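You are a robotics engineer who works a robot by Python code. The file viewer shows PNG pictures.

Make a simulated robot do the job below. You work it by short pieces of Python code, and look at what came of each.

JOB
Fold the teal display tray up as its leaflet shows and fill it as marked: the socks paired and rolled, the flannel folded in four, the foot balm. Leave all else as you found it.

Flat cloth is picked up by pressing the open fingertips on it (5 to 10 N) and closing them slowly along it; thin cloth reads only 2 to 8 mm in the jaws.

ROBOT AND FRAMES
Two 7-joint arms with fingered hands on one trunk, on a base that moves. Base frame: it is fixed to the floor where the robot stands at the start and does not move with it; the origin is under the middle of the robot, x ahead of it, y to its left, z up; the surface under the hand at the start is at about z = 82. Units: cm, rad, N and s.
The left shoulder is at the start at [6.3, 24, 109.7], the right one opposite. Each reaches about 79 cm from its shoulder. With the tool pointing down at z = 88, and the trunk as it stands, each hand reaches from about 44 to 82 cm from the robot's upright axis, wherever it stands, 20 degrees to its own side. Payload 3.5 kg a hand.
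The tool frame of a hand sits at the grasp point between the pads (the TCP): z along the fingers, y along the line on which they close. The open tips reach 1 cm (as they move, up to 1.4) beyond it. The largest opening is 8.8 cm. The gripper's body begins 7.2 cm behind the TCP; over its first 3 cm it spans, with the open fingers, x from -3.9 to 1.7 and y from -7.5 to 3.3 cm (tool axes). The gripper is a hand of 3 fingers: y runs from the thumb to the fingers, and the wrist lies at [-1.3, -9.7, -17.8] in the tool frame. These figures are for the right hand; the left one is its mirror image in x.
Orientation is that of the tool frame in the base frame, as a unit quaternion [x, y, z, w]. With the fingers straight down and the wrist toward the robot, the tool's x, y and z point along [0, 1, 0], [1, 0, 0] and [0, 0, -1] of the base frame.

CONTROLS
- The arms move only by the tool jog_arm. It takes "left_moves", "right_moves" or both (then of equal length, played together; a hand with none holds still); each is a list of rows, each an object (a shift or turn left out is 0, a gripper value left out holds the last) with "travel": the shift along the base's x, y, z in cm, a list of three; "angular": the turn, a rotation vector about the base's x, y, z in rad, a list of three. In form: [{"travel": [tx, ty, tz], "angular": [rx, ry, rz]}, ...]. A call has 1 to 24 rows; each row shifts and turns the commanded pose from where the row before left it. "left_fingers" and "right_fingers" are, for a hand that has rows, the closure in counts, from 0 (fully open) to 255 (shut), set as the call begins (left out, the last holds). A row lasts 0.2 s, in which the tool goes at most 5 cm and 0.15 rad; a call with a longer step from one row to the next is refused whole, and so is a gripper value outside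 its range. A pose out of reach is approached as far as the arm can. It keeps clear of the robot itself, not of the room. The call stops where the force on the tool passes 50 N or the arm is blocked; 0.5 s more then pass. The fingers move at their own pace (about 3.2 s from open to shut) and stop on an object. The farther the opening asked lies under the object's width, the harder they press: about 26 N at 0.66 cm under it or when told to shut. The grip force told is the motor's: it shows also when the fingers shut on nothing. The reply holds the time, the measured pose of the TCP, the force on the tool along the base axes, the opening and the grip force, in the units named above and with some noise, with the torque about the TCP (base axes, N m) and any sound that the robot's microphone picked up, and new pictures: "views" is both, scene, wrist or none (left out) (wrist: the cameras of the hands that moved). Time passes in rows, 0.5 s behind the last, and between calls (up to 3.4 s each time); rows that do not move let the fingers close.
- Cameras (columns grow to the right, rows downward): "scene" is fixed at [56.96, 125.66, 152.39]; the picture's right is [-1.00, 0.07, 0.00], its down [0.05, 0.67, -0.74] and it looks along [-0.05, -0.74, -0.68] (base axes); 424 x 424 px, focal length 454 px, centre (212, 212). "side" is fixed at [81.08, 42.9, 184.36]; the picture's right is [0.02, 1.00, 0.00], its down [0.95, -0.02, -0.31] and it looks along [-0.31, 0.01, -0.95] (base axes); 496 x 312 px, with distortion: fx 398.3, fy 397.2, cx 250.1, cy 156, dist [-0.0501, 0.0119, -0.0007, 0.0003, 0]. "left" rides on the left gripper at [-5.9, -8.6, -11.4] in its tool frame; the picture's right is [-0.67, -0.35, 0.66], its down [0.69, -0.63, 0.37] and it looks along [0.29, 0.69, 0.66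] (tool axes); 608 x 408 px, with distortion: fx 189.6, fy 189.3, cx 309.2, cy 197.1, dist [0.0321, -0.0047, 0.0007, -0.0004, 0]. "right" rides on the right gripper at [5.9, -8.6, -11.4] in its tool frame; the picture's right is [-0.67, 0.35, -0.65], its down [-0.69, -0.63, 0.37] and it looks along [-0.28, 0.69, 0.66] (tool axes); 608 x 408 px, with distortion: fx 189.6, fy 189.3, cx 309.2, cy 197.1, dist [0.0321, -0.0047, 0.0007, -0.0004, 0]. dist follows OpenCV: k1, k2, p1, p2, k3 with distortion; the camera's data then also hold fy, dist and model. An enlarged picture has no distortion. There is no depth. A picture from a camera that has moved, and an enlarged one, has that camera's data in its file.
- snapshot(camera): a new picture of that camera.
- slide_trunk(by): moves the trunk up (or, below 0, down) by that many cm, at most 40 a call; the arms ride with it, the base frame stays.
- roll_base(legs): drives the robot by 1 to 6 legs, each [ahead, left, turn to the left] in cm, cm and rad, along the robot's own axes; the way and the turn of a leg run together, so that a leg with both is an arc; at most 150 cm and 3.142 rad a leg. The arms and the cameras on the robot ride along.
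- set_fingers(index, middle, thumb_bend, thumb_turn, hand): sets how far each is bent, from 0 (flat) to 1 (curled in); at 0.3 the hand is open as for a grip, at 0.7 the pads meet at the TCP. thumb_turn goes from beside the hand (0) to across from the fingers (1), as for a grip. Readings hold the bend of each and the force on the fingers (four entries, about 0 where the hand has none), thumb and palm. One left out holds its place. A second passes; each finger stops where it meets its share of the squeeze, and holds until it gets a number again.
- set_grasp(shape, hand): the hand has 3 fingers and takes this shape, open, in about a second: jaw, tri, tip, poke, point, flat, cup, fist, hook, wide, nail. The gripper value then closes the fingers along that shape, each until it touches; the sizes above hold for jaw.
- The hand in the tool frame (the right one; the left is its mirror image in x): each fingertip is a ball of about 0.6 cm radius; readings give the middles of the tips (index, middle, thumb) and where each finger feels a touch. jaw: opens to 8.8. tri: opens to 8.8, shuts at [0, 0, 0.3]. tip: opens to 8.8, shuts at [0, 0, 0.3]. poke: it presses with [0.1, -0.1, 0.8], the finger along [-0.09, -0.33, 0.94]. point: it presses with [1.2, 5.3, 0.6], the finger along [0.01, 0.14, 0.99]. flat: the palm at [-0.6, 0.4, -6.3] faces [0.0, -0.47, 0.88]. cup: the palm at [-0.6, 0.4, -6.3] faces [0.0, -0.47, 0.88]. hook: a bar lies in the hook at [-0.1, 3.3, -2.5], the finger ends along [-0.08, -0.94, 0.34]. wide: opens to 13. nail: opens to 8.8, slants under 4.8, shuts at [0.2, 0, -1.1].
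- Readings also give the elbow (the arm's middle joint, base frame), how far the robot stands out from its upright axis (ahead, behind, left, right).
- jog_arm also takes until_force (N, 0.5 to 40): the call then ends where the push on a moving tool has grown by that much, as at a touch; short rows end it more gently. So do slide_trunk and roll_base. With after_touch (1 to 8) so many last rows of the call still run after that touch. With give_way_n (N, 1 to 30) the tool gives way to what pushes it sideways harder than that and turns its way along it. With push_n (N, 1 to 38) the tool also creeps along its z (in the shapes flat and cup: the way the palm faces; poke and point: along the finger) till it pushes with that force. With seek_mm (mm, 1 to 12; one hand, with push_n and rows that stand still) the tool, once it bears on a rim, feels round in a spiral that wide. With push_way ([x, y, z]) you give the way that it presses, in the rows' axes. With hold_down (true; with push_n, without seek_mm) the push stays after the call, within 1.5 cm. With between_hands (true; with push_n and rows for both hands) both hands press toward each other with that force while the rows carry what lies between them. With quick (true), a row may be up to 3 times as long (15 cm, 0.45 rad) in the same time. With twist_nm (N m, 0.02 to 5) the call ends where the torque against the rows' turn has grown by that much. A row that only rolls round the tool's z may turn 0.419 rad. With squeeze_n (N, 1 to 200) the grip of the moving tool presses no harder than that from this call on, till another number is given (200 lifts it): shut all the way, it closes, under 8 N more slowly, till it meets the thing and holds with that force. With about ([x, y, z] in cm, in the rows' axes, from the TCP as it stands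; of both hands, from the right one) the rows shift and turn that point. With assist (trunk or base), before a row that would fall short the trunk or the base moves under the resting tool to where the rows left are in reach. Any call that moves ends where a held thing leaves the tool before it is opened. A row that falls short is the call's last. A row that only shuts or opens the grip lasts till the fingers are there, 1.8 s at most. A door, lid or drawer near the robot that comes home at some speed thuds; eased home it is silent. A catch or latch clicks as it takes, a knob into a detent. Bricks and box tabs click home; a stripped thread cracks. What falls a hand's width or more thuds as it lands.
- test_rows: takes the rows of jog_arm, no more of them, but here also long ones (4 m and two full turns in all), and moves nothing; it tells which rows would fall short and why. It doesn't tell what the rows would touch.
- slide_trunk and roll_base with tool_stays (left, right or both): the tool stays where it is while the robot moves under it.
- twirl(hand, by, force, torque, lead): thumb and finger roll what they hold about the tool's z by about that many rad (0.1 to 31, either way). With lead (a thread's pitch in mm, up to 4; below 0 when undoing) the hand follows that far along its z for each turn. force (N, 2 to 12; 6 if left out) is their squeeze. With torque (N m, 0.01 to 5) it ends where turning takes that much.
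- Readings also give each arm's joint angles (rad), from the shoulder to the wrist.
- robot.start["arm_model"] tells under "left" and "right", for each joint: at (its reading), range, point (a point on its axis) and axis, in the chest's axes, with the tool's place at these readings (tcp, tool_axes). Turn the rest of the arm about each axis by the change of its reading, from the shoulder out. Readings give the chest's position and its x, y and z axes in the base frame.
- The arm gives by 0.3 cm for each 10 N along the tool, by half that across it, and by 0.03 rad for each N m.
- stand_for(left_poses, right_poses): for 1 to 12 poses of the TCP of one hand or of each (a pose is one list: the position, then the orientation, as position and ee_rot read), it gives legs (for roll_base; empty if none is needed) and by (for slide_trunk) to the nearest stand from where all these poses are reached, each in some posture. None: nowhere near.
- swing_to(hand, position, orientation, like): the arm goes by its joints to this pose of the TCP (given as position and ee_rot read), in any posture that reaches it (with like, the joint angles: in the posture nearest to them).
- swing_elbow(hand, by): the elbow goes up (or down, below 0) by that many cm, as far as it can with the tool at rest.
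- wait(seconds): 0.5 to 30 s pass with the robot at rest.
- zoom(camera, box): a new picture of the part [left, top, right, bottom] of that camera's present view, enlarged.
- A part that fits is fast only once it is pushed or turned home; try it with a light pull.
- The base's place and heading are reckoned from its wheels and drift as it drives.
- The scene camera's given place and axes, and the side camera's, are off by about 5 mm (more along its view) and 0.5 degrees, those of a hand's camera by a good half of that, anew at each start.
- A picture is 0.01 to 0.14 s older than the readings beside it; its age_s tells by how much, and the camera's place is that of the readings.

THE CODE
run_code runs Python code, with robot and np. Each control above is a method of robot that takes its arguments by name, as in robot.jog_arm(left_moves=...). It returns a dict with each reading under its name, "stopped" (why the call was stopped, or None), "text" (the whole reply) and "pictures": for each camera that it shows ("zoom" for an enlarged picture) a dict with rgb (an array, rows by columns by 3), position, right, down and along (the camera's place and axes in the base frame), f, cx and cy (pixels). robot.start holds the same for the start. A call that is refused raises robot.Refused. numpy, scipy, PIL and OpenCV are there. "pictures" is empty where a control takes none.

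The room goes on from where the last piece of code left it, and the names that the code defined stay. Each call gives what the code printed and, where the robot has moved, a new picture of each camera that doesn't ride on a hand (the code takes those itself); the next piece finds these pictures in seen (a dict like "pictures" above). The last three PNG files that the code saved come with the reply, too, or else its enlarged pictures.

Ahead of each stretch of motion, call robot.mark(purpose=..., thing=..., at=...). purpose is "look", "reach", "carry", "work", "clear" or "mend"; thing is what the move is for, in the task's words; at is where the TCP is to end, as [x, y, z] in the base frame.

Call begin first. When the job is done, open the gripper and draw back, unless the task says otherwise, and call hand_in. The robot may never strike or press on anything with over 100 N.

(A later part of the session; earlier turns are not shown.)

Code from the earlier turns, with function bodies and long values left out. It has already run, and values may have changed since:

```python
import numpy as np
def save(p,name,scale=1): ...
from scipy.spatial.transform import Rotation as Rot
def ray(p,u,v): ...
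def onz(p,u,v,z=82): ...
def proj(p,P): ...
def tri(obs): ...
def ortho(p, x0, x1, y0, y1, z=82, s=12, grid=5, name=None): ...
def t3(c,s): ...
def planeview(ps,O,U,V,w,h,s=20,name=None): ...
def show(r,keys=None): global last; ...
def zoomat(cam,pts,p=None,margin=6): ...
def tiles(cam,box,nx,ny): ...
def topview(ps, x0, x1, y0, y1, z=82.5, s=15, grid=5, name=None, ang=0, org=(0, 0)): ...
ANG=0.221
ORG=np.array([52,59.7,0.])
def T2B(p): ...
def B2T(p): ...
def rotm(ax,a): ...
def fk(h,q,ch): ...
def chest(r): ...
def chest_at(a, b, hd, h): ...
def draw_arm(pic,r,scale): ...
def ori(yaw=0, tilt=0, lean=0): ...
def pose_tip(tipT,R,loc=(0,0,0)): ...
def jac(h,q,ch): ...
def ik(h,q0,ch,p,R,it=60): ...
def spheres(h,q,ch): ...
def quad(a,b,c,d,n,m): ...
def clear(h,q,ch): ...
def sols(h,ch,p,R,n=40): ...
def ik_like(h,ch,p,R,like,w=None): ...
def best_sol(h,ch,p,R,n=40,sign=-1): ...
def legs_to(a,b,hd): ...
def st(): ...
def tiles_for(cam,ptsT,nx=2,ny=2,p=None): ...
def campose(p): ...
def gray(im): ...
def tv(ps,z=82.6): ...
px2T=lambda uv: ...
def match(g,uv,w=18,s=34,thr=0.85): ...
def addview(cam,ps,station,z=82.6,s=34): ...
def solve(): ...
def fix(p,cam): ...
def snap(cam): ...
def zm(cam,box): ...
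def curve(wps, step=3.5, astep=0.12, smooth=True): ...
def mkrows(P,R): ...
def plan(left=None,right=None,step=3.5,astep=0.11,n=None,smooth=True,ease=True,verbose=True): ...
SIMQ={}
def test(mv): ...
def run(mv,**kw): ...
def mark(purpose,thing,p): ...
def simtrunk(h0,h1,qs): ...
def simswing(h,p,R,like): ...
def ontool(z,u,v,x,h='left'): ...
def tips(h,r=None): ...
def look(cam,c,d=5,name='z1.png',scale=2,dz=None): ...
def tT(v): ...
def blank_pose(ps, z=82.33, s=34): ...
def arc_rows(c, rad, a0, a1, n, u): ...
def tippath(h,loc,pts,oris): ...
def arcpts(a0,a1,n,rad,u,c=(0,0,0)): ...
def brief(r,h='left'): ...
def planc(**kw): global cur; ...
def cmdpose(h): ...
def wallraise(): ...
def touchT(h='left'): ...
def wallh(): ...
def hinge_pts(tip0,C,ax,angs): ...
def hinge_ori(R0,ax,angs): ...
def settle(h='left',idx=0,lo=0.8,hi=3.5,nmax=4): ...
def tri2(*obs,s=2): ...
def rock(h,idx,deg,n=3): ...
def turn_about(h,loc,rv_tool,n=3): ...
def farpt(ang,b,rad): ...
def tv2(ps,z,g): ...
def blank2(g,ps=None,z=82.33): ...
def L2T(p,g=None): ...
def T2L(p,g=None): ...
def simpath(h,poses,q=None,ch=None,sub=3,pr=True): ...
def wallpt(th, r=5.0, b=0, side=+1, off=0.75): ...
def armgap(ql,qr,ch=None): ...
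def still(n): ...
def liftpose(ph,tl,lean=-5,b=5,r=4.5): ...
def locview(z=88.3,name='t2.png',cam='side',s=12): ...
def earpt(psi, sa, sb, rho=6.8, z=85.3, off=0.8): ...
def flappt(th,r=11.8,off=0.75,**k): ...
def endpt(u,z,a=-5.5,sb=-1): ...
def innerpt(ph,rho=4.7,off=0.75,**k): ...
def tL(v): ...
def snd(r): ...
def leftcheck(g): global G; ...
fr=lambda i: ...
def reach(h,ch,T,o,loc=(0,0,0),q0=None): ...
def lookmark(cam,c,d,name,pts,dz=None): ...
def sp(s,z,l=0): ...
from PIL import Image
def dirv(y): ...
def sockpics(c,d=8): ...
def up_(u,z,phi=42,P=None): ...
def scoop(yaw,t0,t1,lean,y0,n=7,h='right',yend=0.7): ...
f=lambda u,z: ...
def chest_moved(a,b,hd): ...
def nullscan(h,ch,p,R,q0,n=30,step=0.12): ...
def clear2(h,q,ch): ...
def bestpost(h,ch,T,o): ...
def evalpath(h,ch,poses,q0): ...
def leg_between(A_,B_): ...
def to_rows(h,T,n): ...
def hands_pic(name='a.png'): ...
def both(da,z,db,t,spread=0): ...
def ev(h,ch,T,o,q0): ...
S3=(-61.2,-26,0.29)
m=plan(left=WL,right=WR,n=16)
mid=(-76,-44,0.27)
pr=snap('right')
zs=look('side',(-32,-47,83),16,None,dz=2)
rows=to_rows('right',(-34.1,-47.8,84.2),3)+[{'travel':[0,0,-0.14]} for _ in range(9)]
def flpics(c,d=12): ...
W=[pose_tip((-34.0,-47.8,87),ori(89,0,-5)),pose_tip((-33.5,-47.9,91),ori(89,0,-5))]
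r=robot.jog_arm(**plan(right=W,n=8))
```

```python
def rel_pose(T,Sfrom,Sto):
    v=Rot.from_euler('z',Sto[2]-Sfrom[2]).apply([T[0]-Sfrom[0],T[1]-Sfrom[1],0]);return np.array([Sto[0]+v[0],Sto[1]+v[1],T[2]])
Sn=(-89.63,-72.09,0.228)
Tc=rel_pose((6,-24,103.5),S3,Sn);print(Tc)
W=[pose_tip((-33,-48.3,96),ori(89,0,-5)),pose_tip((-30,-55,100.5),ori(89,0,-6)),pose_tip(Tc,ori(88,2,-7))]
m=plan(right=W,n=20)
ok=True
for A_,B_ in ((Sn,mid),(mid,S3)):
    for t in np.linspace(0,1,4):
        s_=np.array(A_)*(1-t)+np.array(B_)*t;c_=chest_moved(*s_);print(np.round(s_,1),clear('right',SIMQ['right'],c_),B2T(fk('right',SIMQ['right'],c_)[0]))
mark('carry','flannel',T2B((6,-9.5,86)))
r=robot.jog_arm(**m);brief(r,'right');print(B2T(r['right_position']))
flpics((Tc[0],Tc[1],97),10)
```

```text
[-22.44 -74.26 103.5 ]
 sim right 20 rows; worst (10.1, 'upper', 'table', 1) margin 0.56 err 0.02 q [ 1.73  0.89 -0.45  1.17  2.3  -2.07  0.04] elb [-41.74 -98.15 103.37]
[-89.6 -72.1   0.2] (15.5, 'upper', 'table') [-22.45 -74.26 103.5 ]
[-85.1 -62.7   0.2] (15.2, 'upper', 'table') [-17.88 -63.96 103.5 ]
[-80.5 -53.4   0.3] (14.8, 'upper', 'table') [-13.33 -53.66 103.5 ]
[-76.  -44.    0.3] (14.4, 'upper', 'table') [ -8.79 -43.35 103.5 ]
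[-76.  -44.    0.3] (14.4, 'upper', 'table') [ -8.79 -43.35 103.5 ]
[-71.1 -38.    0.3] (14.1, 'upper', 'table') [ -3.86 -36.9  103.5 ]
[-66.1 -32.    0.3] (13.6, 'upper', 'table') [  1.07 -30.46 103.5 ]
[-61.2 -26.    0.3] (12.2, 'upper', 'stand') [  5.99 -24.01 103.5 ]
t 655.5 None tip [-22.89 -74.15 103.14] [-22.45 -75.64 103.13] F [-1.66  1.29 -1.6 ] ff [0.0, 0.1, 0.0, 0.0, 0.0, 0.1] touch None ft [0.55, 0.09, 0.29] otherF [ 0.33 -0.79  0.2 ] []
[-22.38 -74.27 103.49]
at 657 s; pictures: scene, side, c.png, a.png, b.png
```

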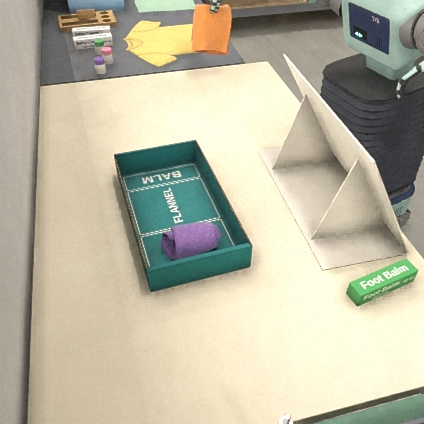

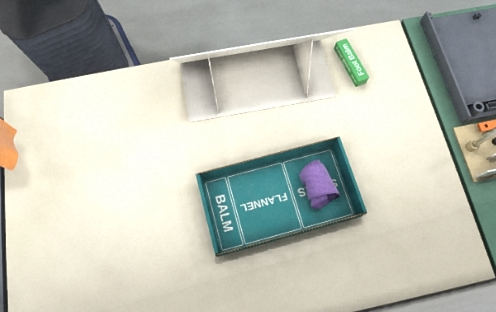

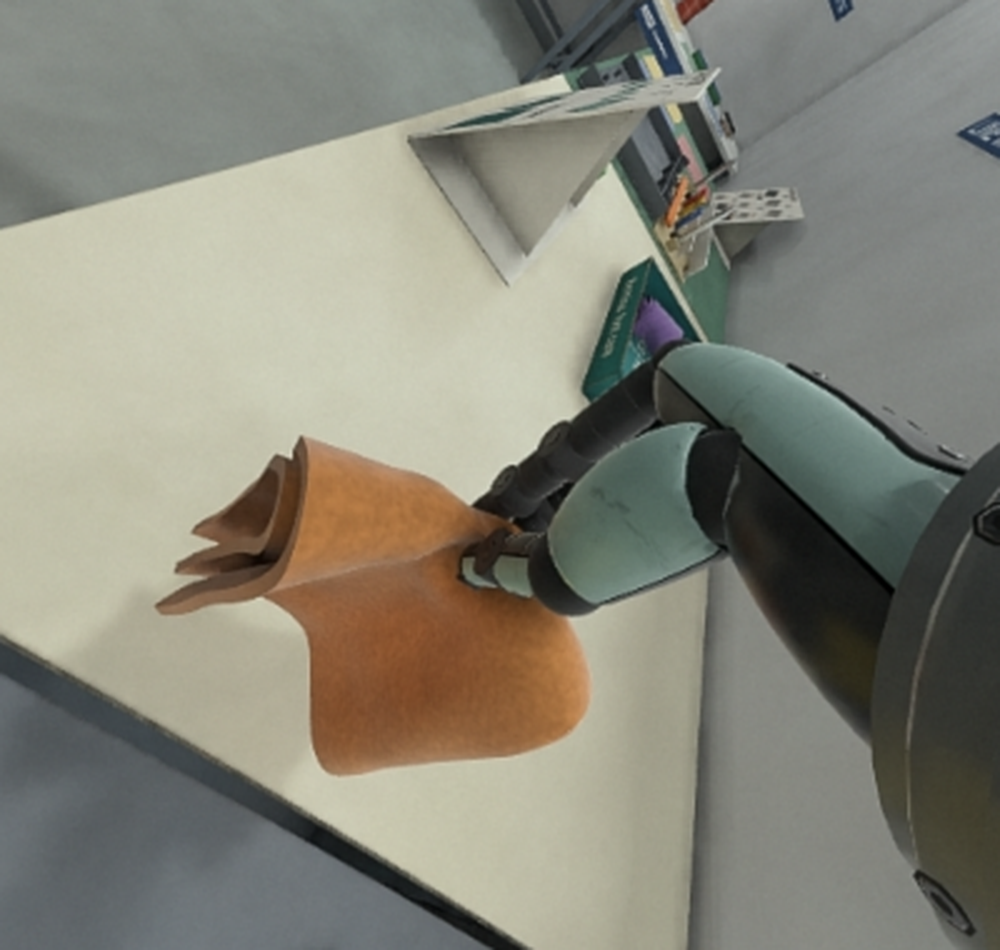

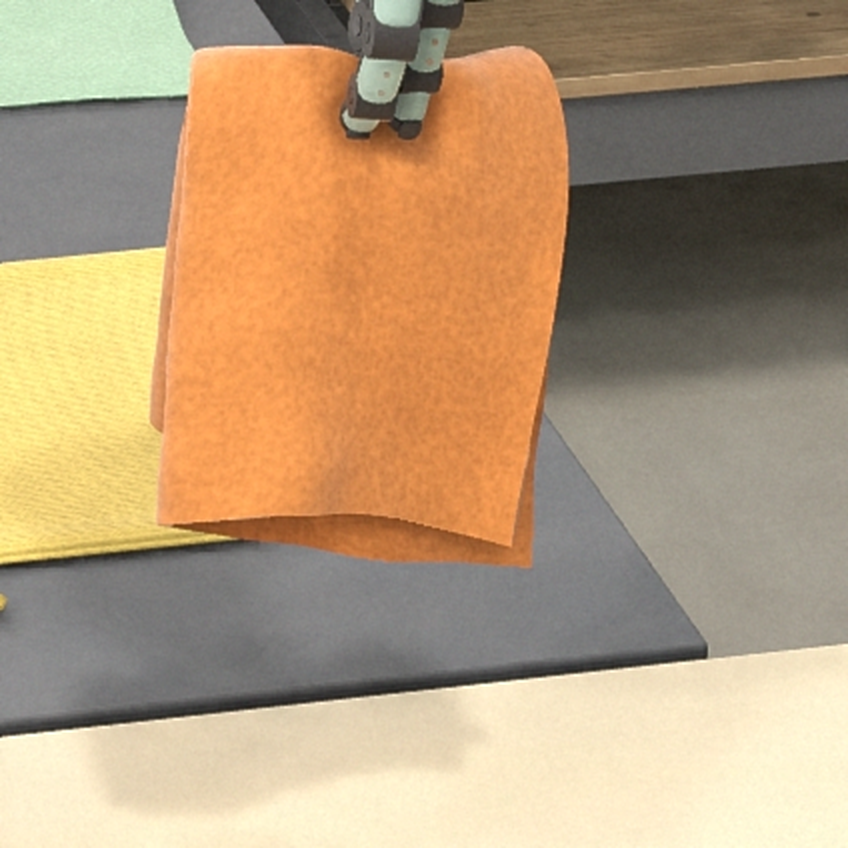

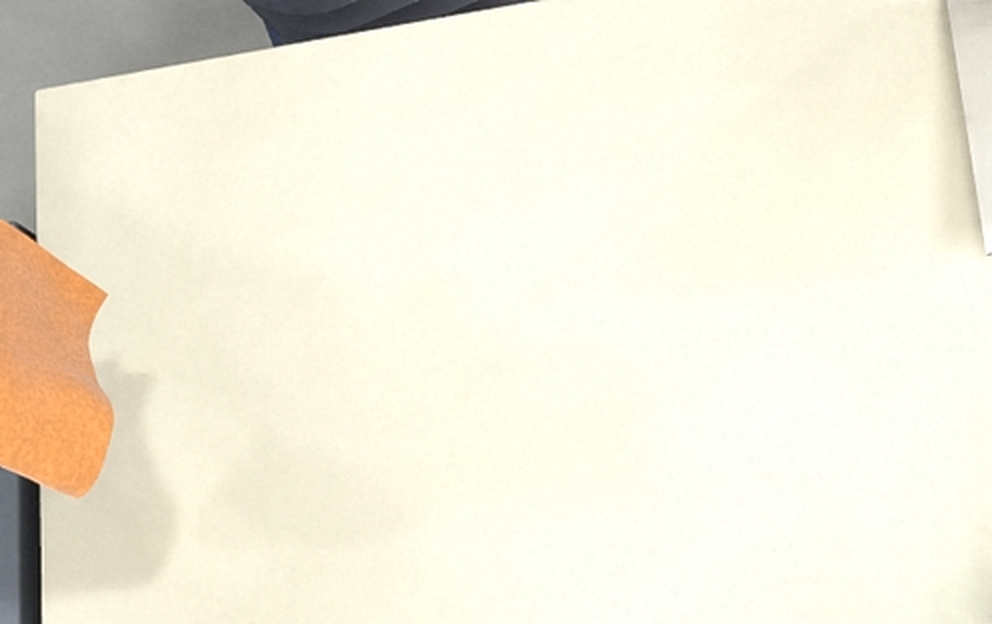

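```python
r=robot.roll_base(legs=[legs_to(*mid),leg_between(mid,S3)]);brief(r,'right');st()
flpics((6,-22,95),11)
```

```text
t 660.7 None tip [  5.54 -22.92 103.19] [  5.97 -24.52 103.2 ] F [-0.57  1.56 -2.9 ] ff [0.0, 0.1, 0.0, 0.0, 0.1, 0.0] touch None ft [0.45, 0.22, 0.33] otherF [ 0.56 -0.23 -2.4 ] []
 robot T [-60.8  -25.28] 0.294 trunk [-10.0, 35.5]
  left T [-28.27  35.14 101.1 ] q [ 0.43  1.52  0.64  1.52  2.53 -1.96  0.06] elbT [-59.76  31.46  99.4 ] (18.2, 'upper', 'table')
  right T [  5.95 -23.15 103.57] q [ 1.72  0.9  -0.45  1.2   2.29 -2.07  0.07] elbT [-12.01 -48.45 103.3 ] (11.6, 'upper', 'stand')
at 662 s; pictures: scene, side, c.png, a.png, b.png
```

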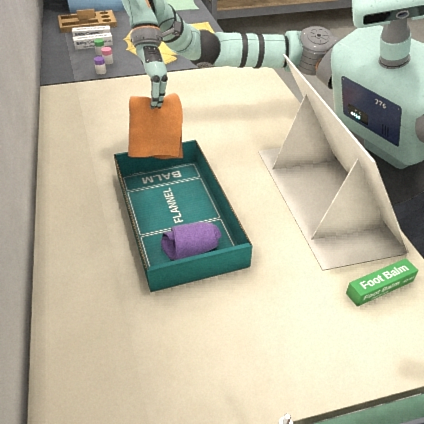

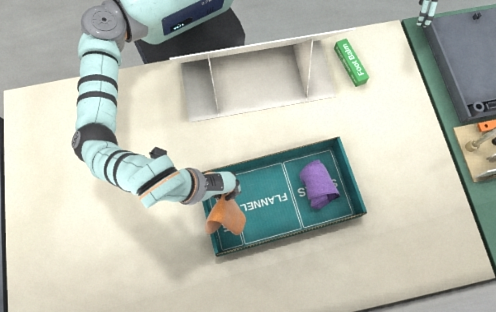

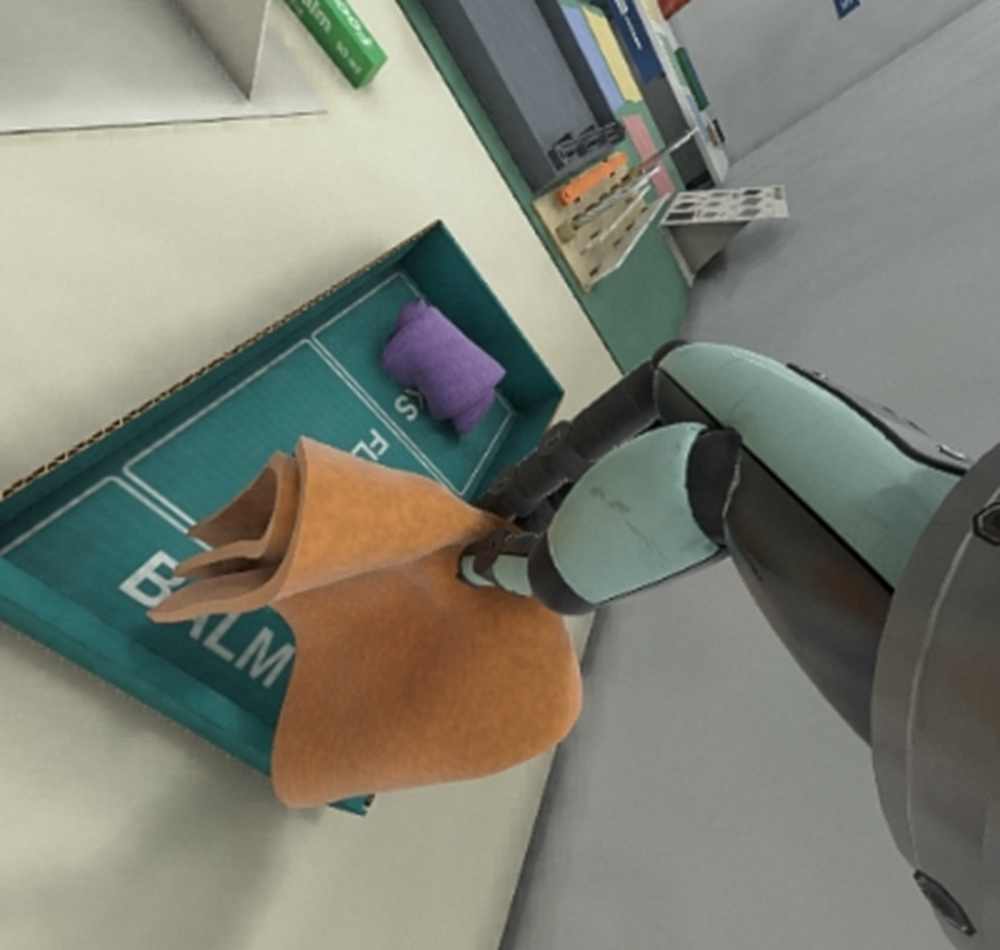

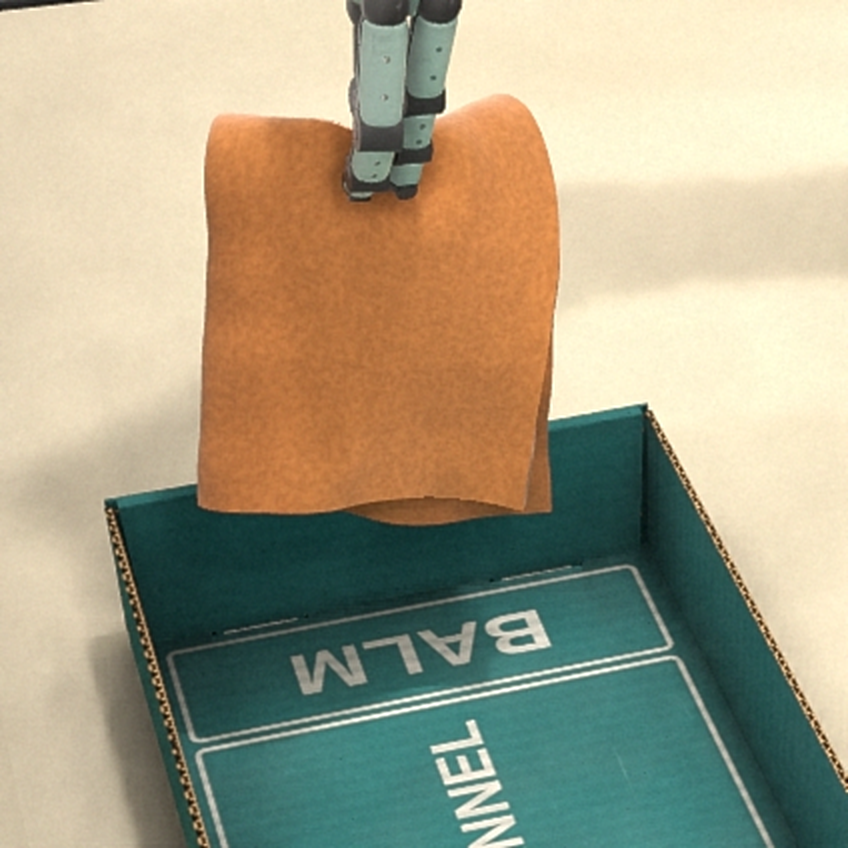

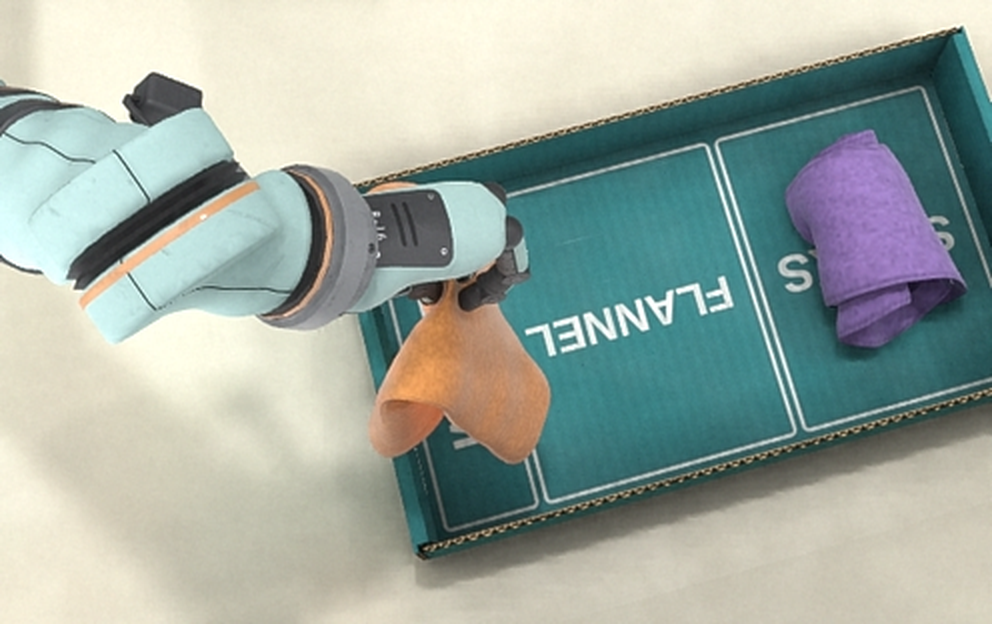

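```python
pr=snap('right')
topview([pr],-8,20,-32,10,z=82.33,s=25,grid=2,name='a.png',ang=ANG,org=ORG)
zsc=look('scene',(6,-22,95),11,None,dz=8);zsi=look('side',(6,-22,95),13,None,dz=3)
print('lead spine corner',tri2((zsc,200,508),(zsi,517,462)))
def wpx(u,v): return (100+u/2.5-0.3,20+v/2.5-0.3)
def tri_mixed(obs):
    X,e=tri(obs);return B2T(X),e
print('trail spine corner',tri_mixed([(pr,*wpx(290,805)),(zsi,385/2-.25,456/2-.25)]))
print('lead open corners',tri_mixed([(pr,*wpx(190,533)),(zsc,527/2-.25,511/2-.25)]),tri_mixed([(pr,*wpx(174,575)),(zsc,551/2-.25,512/2-.25)]))
print('ridge ends',tri2((zsc,215,118),(zsi,405,400)),tri_mixed([(pr,*wpx(303,438)),(zsc,520/2-.25,97/2-.25)]))
```

```text
lead spine corner (array([ 13.78, -22.42,  91.98]), [0.0, 0.0])
trail spine corner (array([ 11.72, -29.59,  90.21]), [0.45, 0.45])
lead open corners (array([  1.63, -24.09,  88.29]), [0.42, 0.42]) (array([  1.58, -25.29,  87.4 ]), [0.65, 0.65])
ridge ends (array([ 11.23, -26.75, 104.07]), [0.06, 0.06]) (array([  0.59, -26.09, 103.67]), [0.51, 0.51])
at 663 s; pictures: a.png
```

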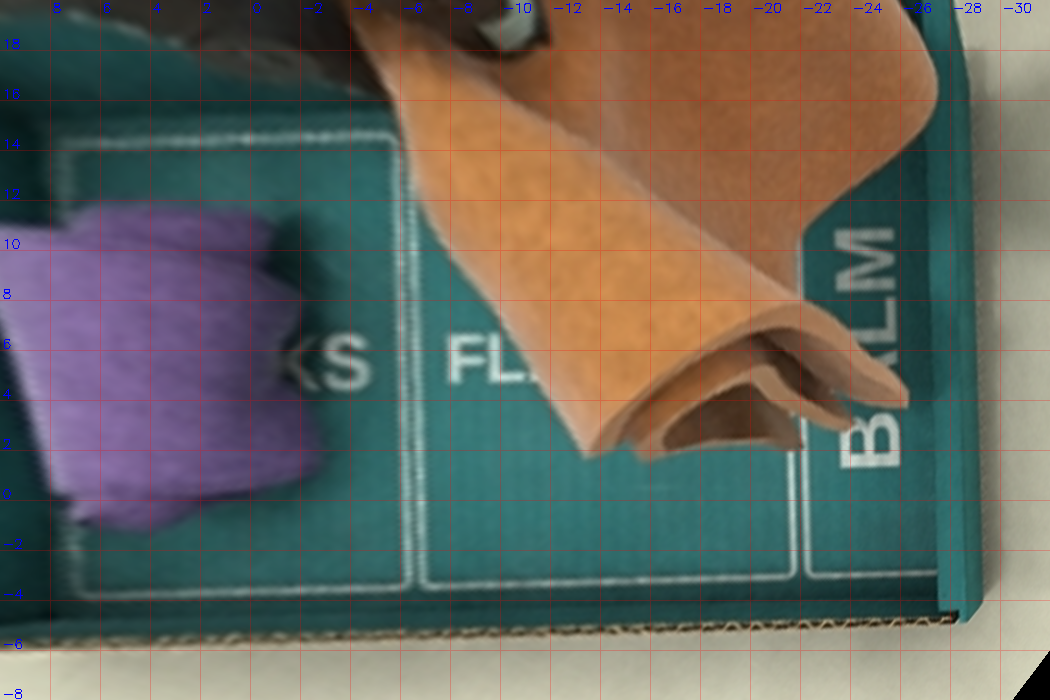

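```python
W=[pose_tip((5.6,-20.5,101.5),ori(92,-2,-7)),pose_tip((5.3,-19.6,98.5),ori(92,-7,-6)),pose_tip((5.2,-19.7,95.8),ori(92,-11,-6))]
r=robot.jog_arm(**plan(right=W,n=10));brief(r,'right');print(B2T(r['right_position']))
flpics((6,-20,88),11)
```

```text
sim right 10 rows; worst (10.3, 'upper', 'stand', 7) margin 0.58 err 0.02 q [ 1.71  0.77 -0.6   1.19  2.17 -2.1   0.1 ] elb [-11.36 -44.91 101.21]
t 665.2 None tip [  4.73 -19.73  95.43] [  5.25 -21.1   95.7 ] F [ 0.64  0.57 -0.8 ] ff [0.0, 0.1, 0.0, 0.0, 0.1, 0.0] touch None ft [0.51, 0.03, 0.27] otherF [ 0.49 -0.11 -2.6 ] []
[  5.21 -19.68  95.75]
at 666 s; pictures: scene, side, c.png, a.png, b.png
```

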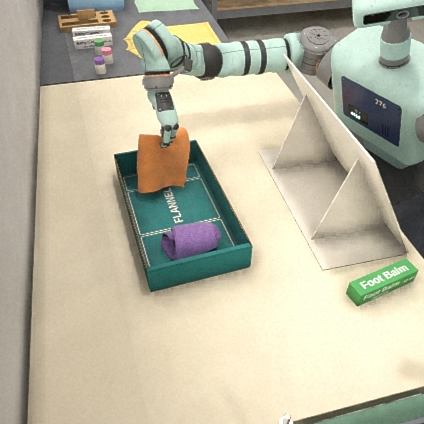

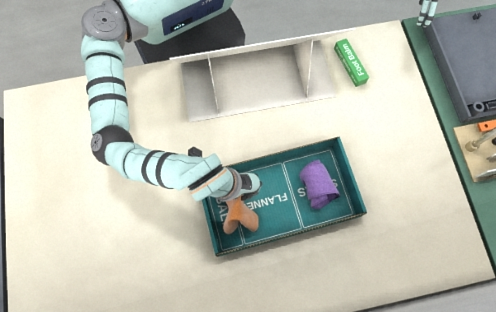

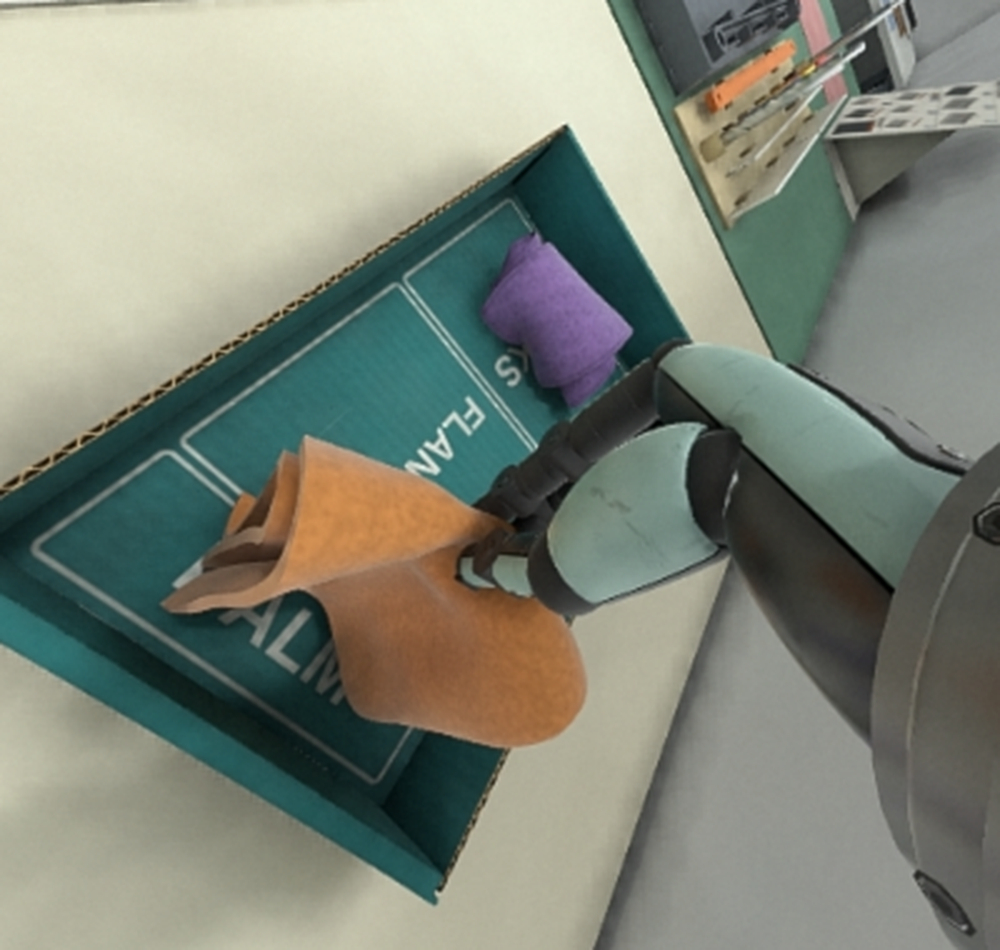

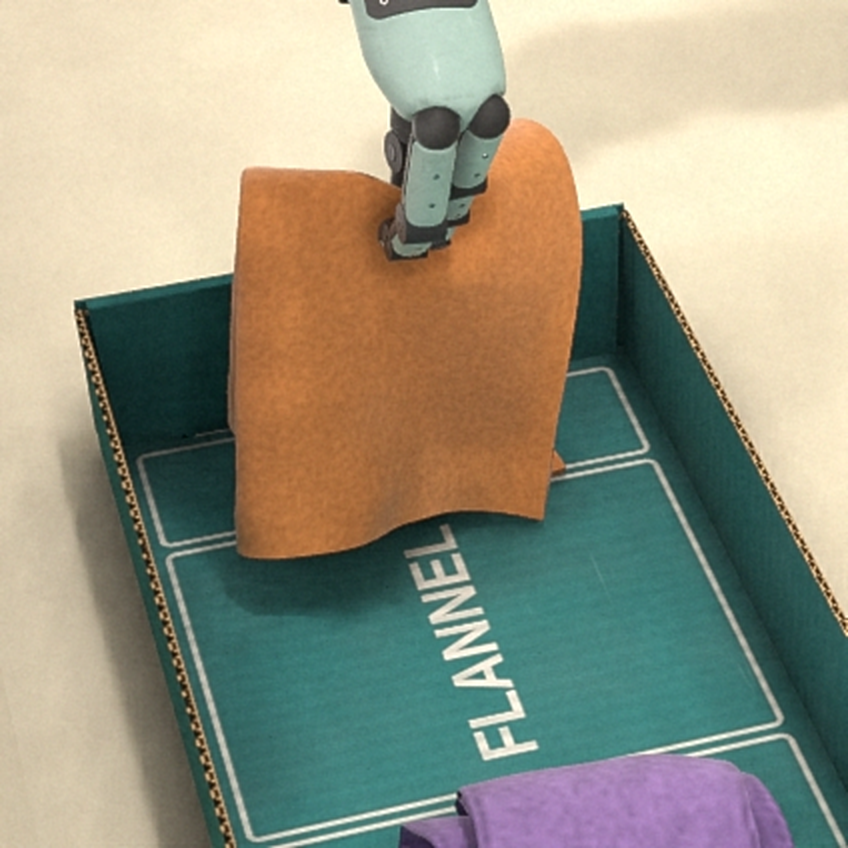

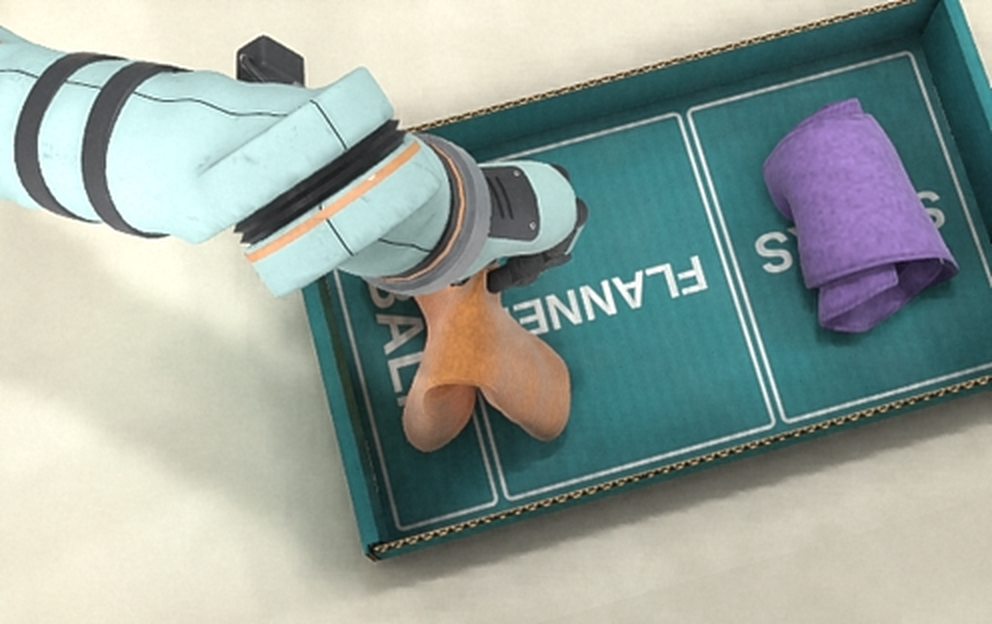

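```python
W=[pose_tip((5.2,-18.3,94.8),ori(92,-13,-6)),pose_tip((5.2,-15.6,92.2),ori(92,-17,-6))]
r=robot.jog_arm(**plan(right=W,n=8));brief(r,'right');print(B2T(r['right_position']))
flpics((6,-17,87),11)
```

```text
sim right 8 rows; worst (8.3, 'upper', 'stand', 8) margin 0.70 err 0.02 q [ 1.75  0.64 -0.69  1.08  2.06 -2.07  0.09] elb [-11.45 -40.44 100.78]
t 667.8 None tip [  4.73 -15.66  91.86] [  5.28 -17.15  92.28] F [-0.14  0.75 -2.3 ] ff [0.0, 0.1, 0.0, 0.0, 0.0, 0.0] touch None ft [0.51, 0.03, 0.27] otherF [ 0.47 -0.21 -2.6 ] []
[  5.21 -15.58  92.18]
at 668 s; pictures: scene, side, c.png, a.png, b.png
```

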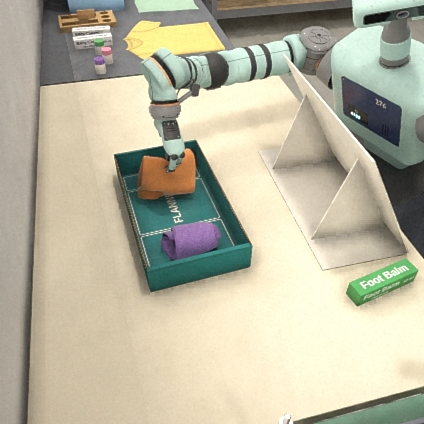

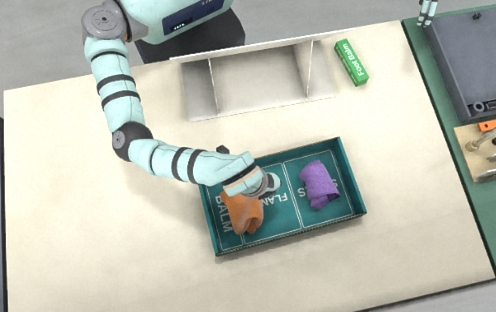

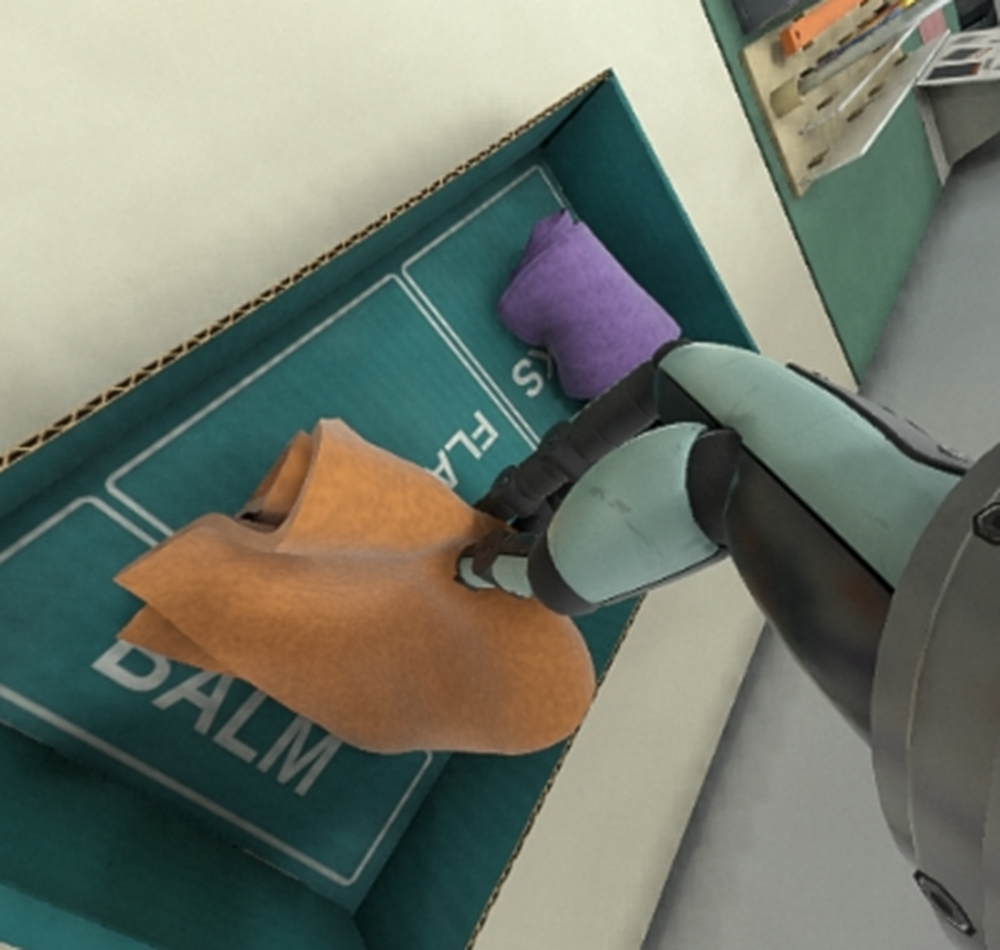

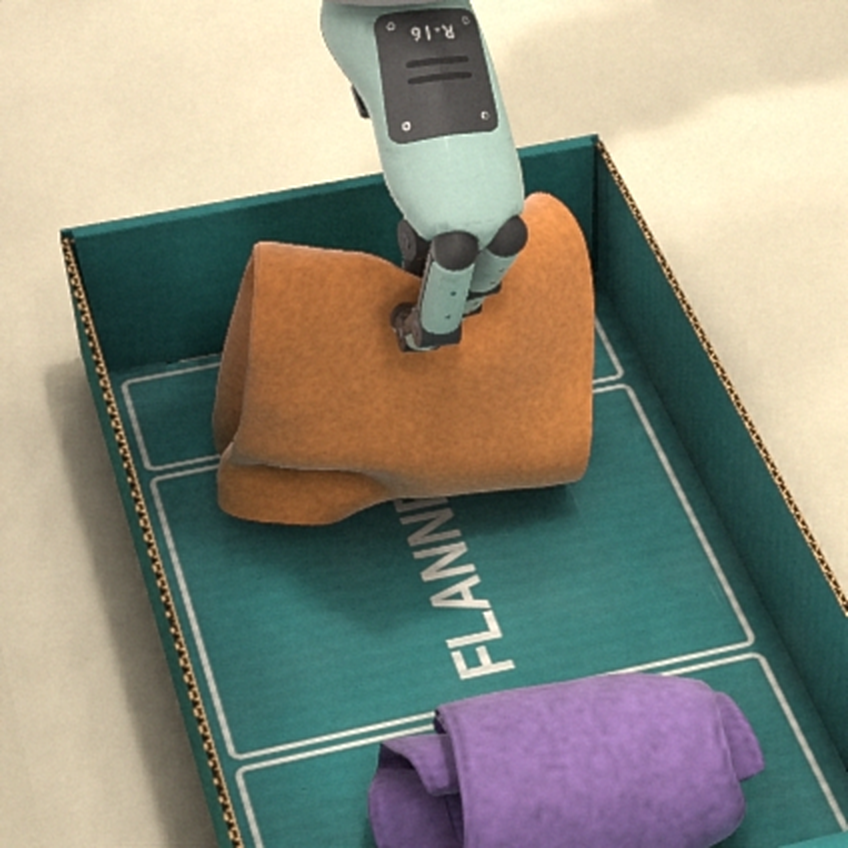

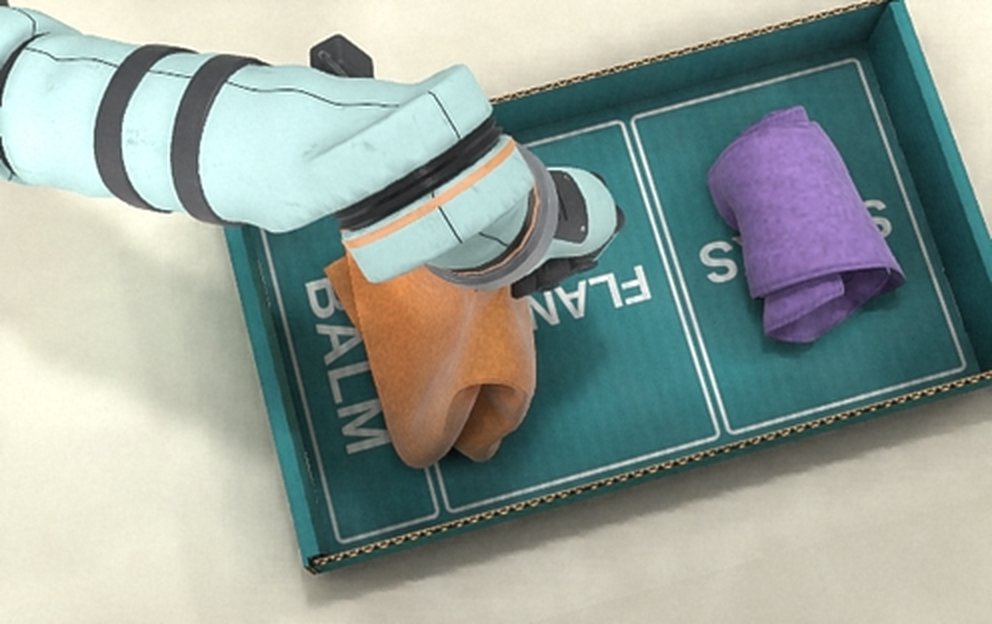

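```python
zsc=look('scene',(10,-19,85),5,'a.png');zsi=look('side',(10,-19,85),6,'b.png',dz=3)
```

```text
at 668 s; pictures: a.png, b.png
```

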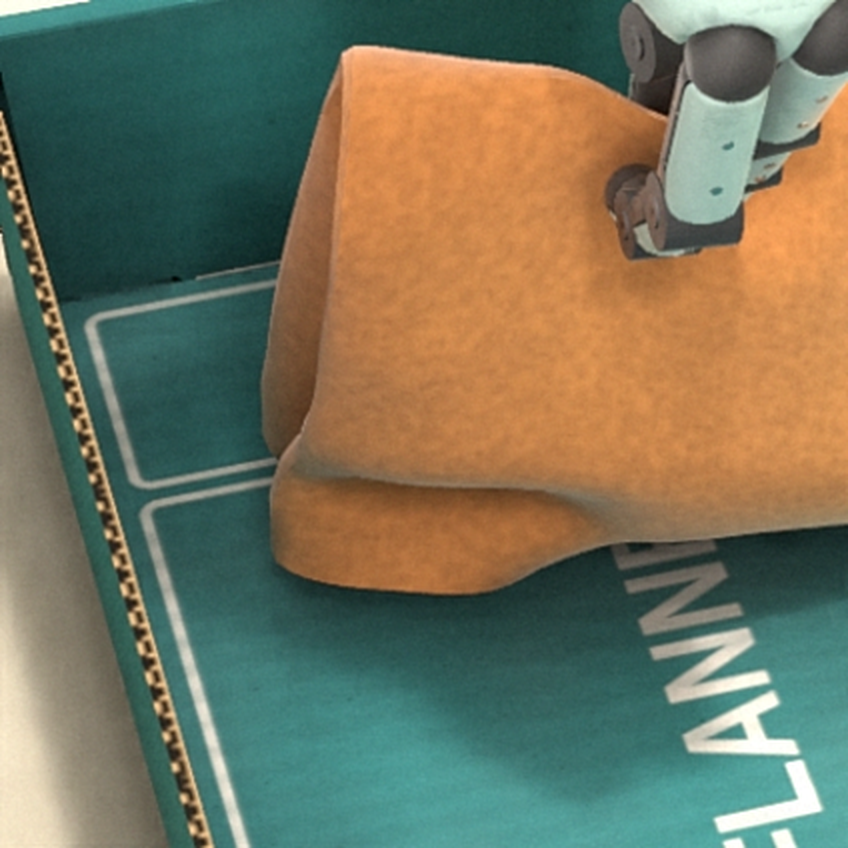

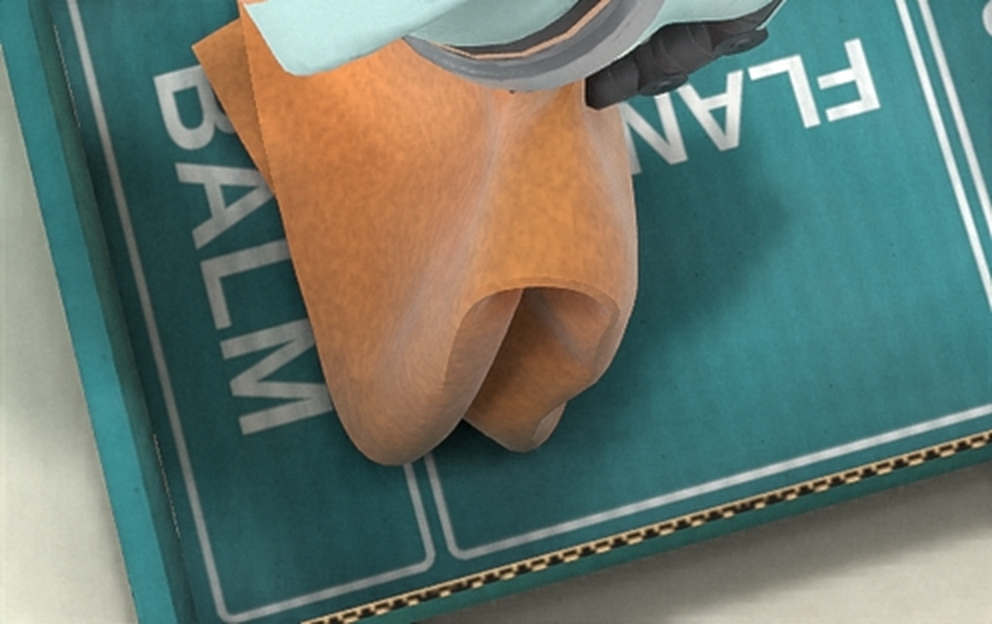

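```python
W=[pose_tip((5.2,-13.3,92.0),ori(92,-18,-6)),pose_tip((5.2,-11.3,91.4),ori(92,-19,-6))]
r=robot.jog_arm(**plan(right=W,n=7));brief(r,'right');print(B2T(r['right_position']))
flpics((6,-15,87),10)
```

```text
sim right 7 rows; worst (5.8, 'upper', 'stand', 7) margin 0.80 err 0.02 q [ 1.83  0.49 -0.73  0.89  1.97 -2.03  0.03] elb [-12.34 -35.62 101.81]
t 670.1 None tip [  4.68 -11.41  91.04] [  5.23 -12.87  91.53] F [-1.17  0.26 -2.  ] ff [0.0, 0.1, 0.1, 0.0, 0.0, 0.0] touch None ft [0.51, 0.03, 0.27] otherF [ 0.45 -0.72 -2.3 ] []
[  5.16 -11.32  91.35]
at 670 s; pictures: scene, side, c.png, a.png, b.png
```

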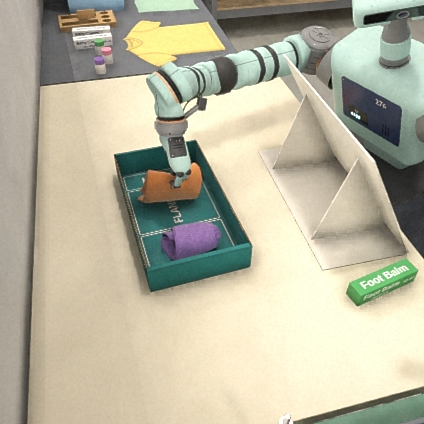

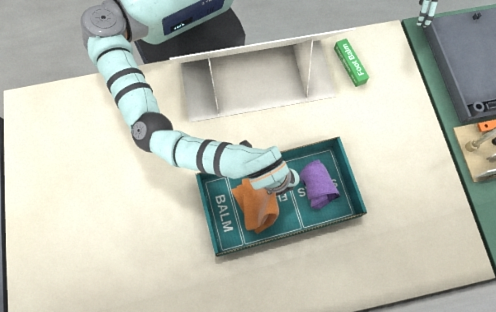

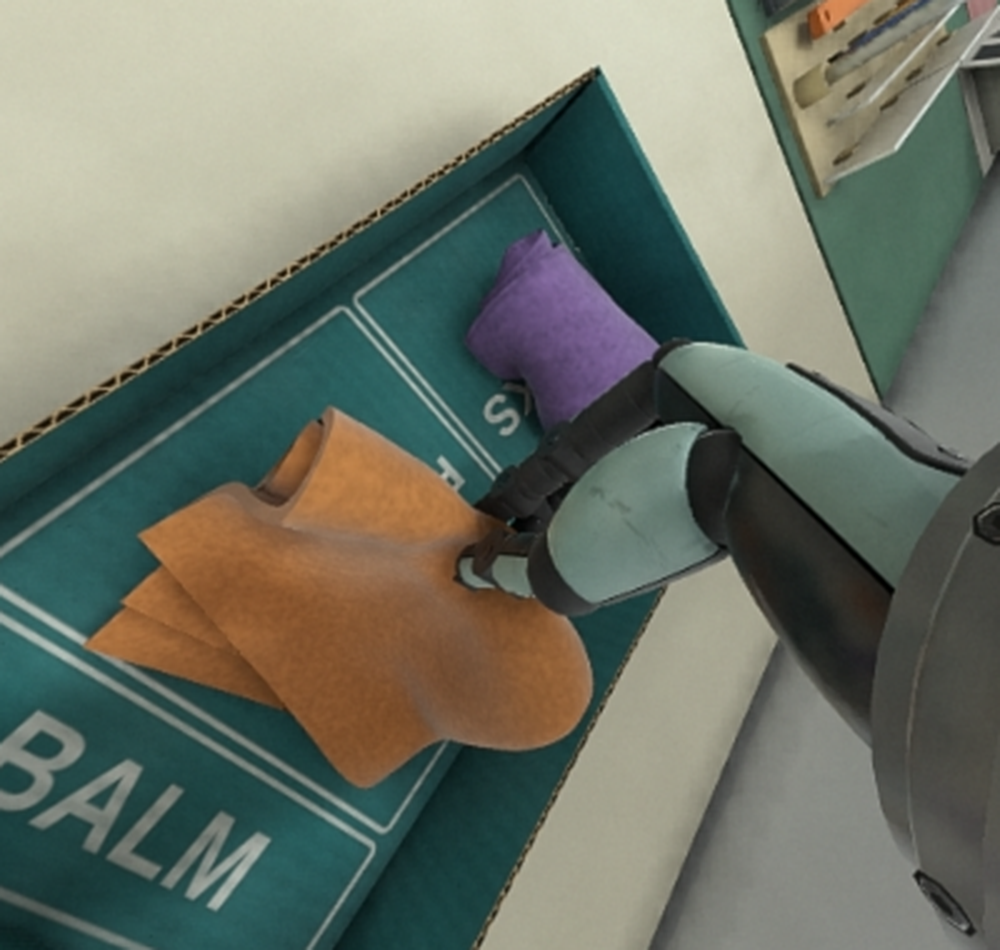

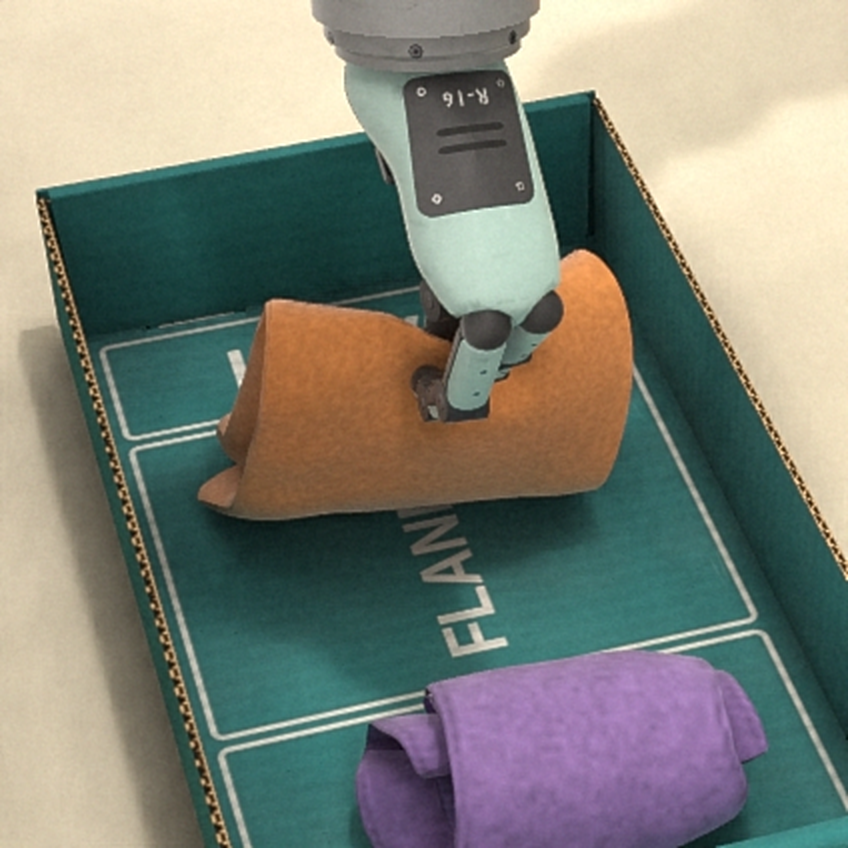

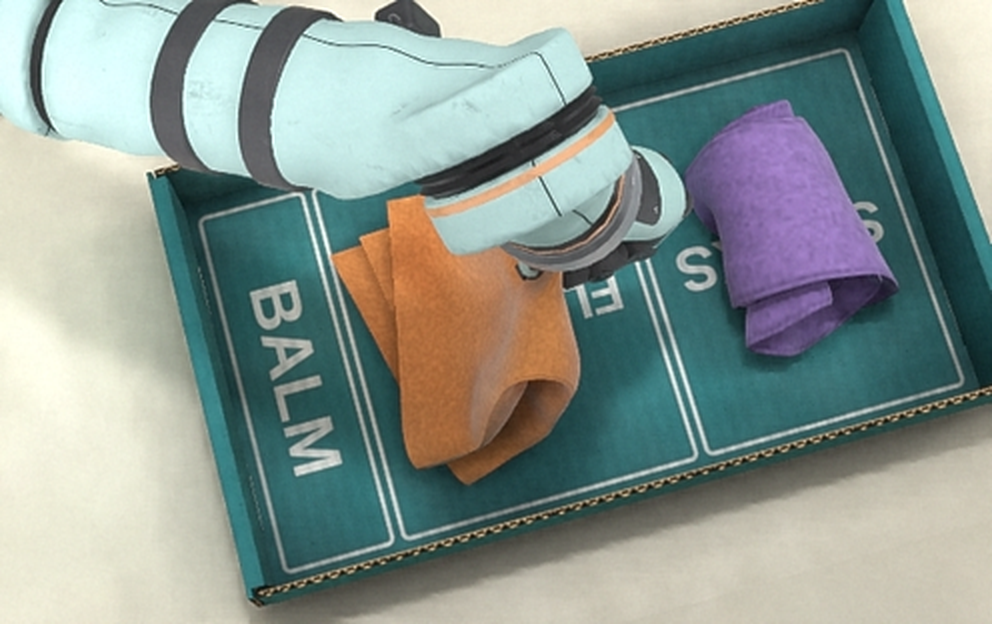

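```python
pr=snap('right')
topview([pr],-6,18,-30,0,z=82.9,s=32,grid=2,name='a.png',ang=ANG,org=ORG)
zs=look('side',(6,-15,84),13,None,dz=2)
topview([zs],-6,18,-30,0,z=82.9,s=32,grid=2,name='b.png',ang=ANG,org=ORG)
zsi=look('side',(6,-15,87),12,None,dz=3)
for nm,w,s_ in (('top near',(139,535),(387,198)),('2nd near',(121,604),(360,236)),('3rd near',(85,647),(332,254)),('top far',(364,788),(418,468))):
    print(nm,tri_mixed([(pr,*wpx(*w)),(zsi,s_[0]/2-.25,s_[1]/2-.25)]))
```

```text
top near (array([ -1.04, -18.26,  84.19]), [0.01, 0.01])
2nd near (array([  0.36, -20.04,  83.54]), [0.04, 0.04])
3rd near (array([  0.76, -21.6 ,  82.83]), [0.05, 0.05])
top far (array([ 12.18, -20.06,  83.43]), [0.21, 0.21])
at 670 s; pictures: a.png, b.png
```

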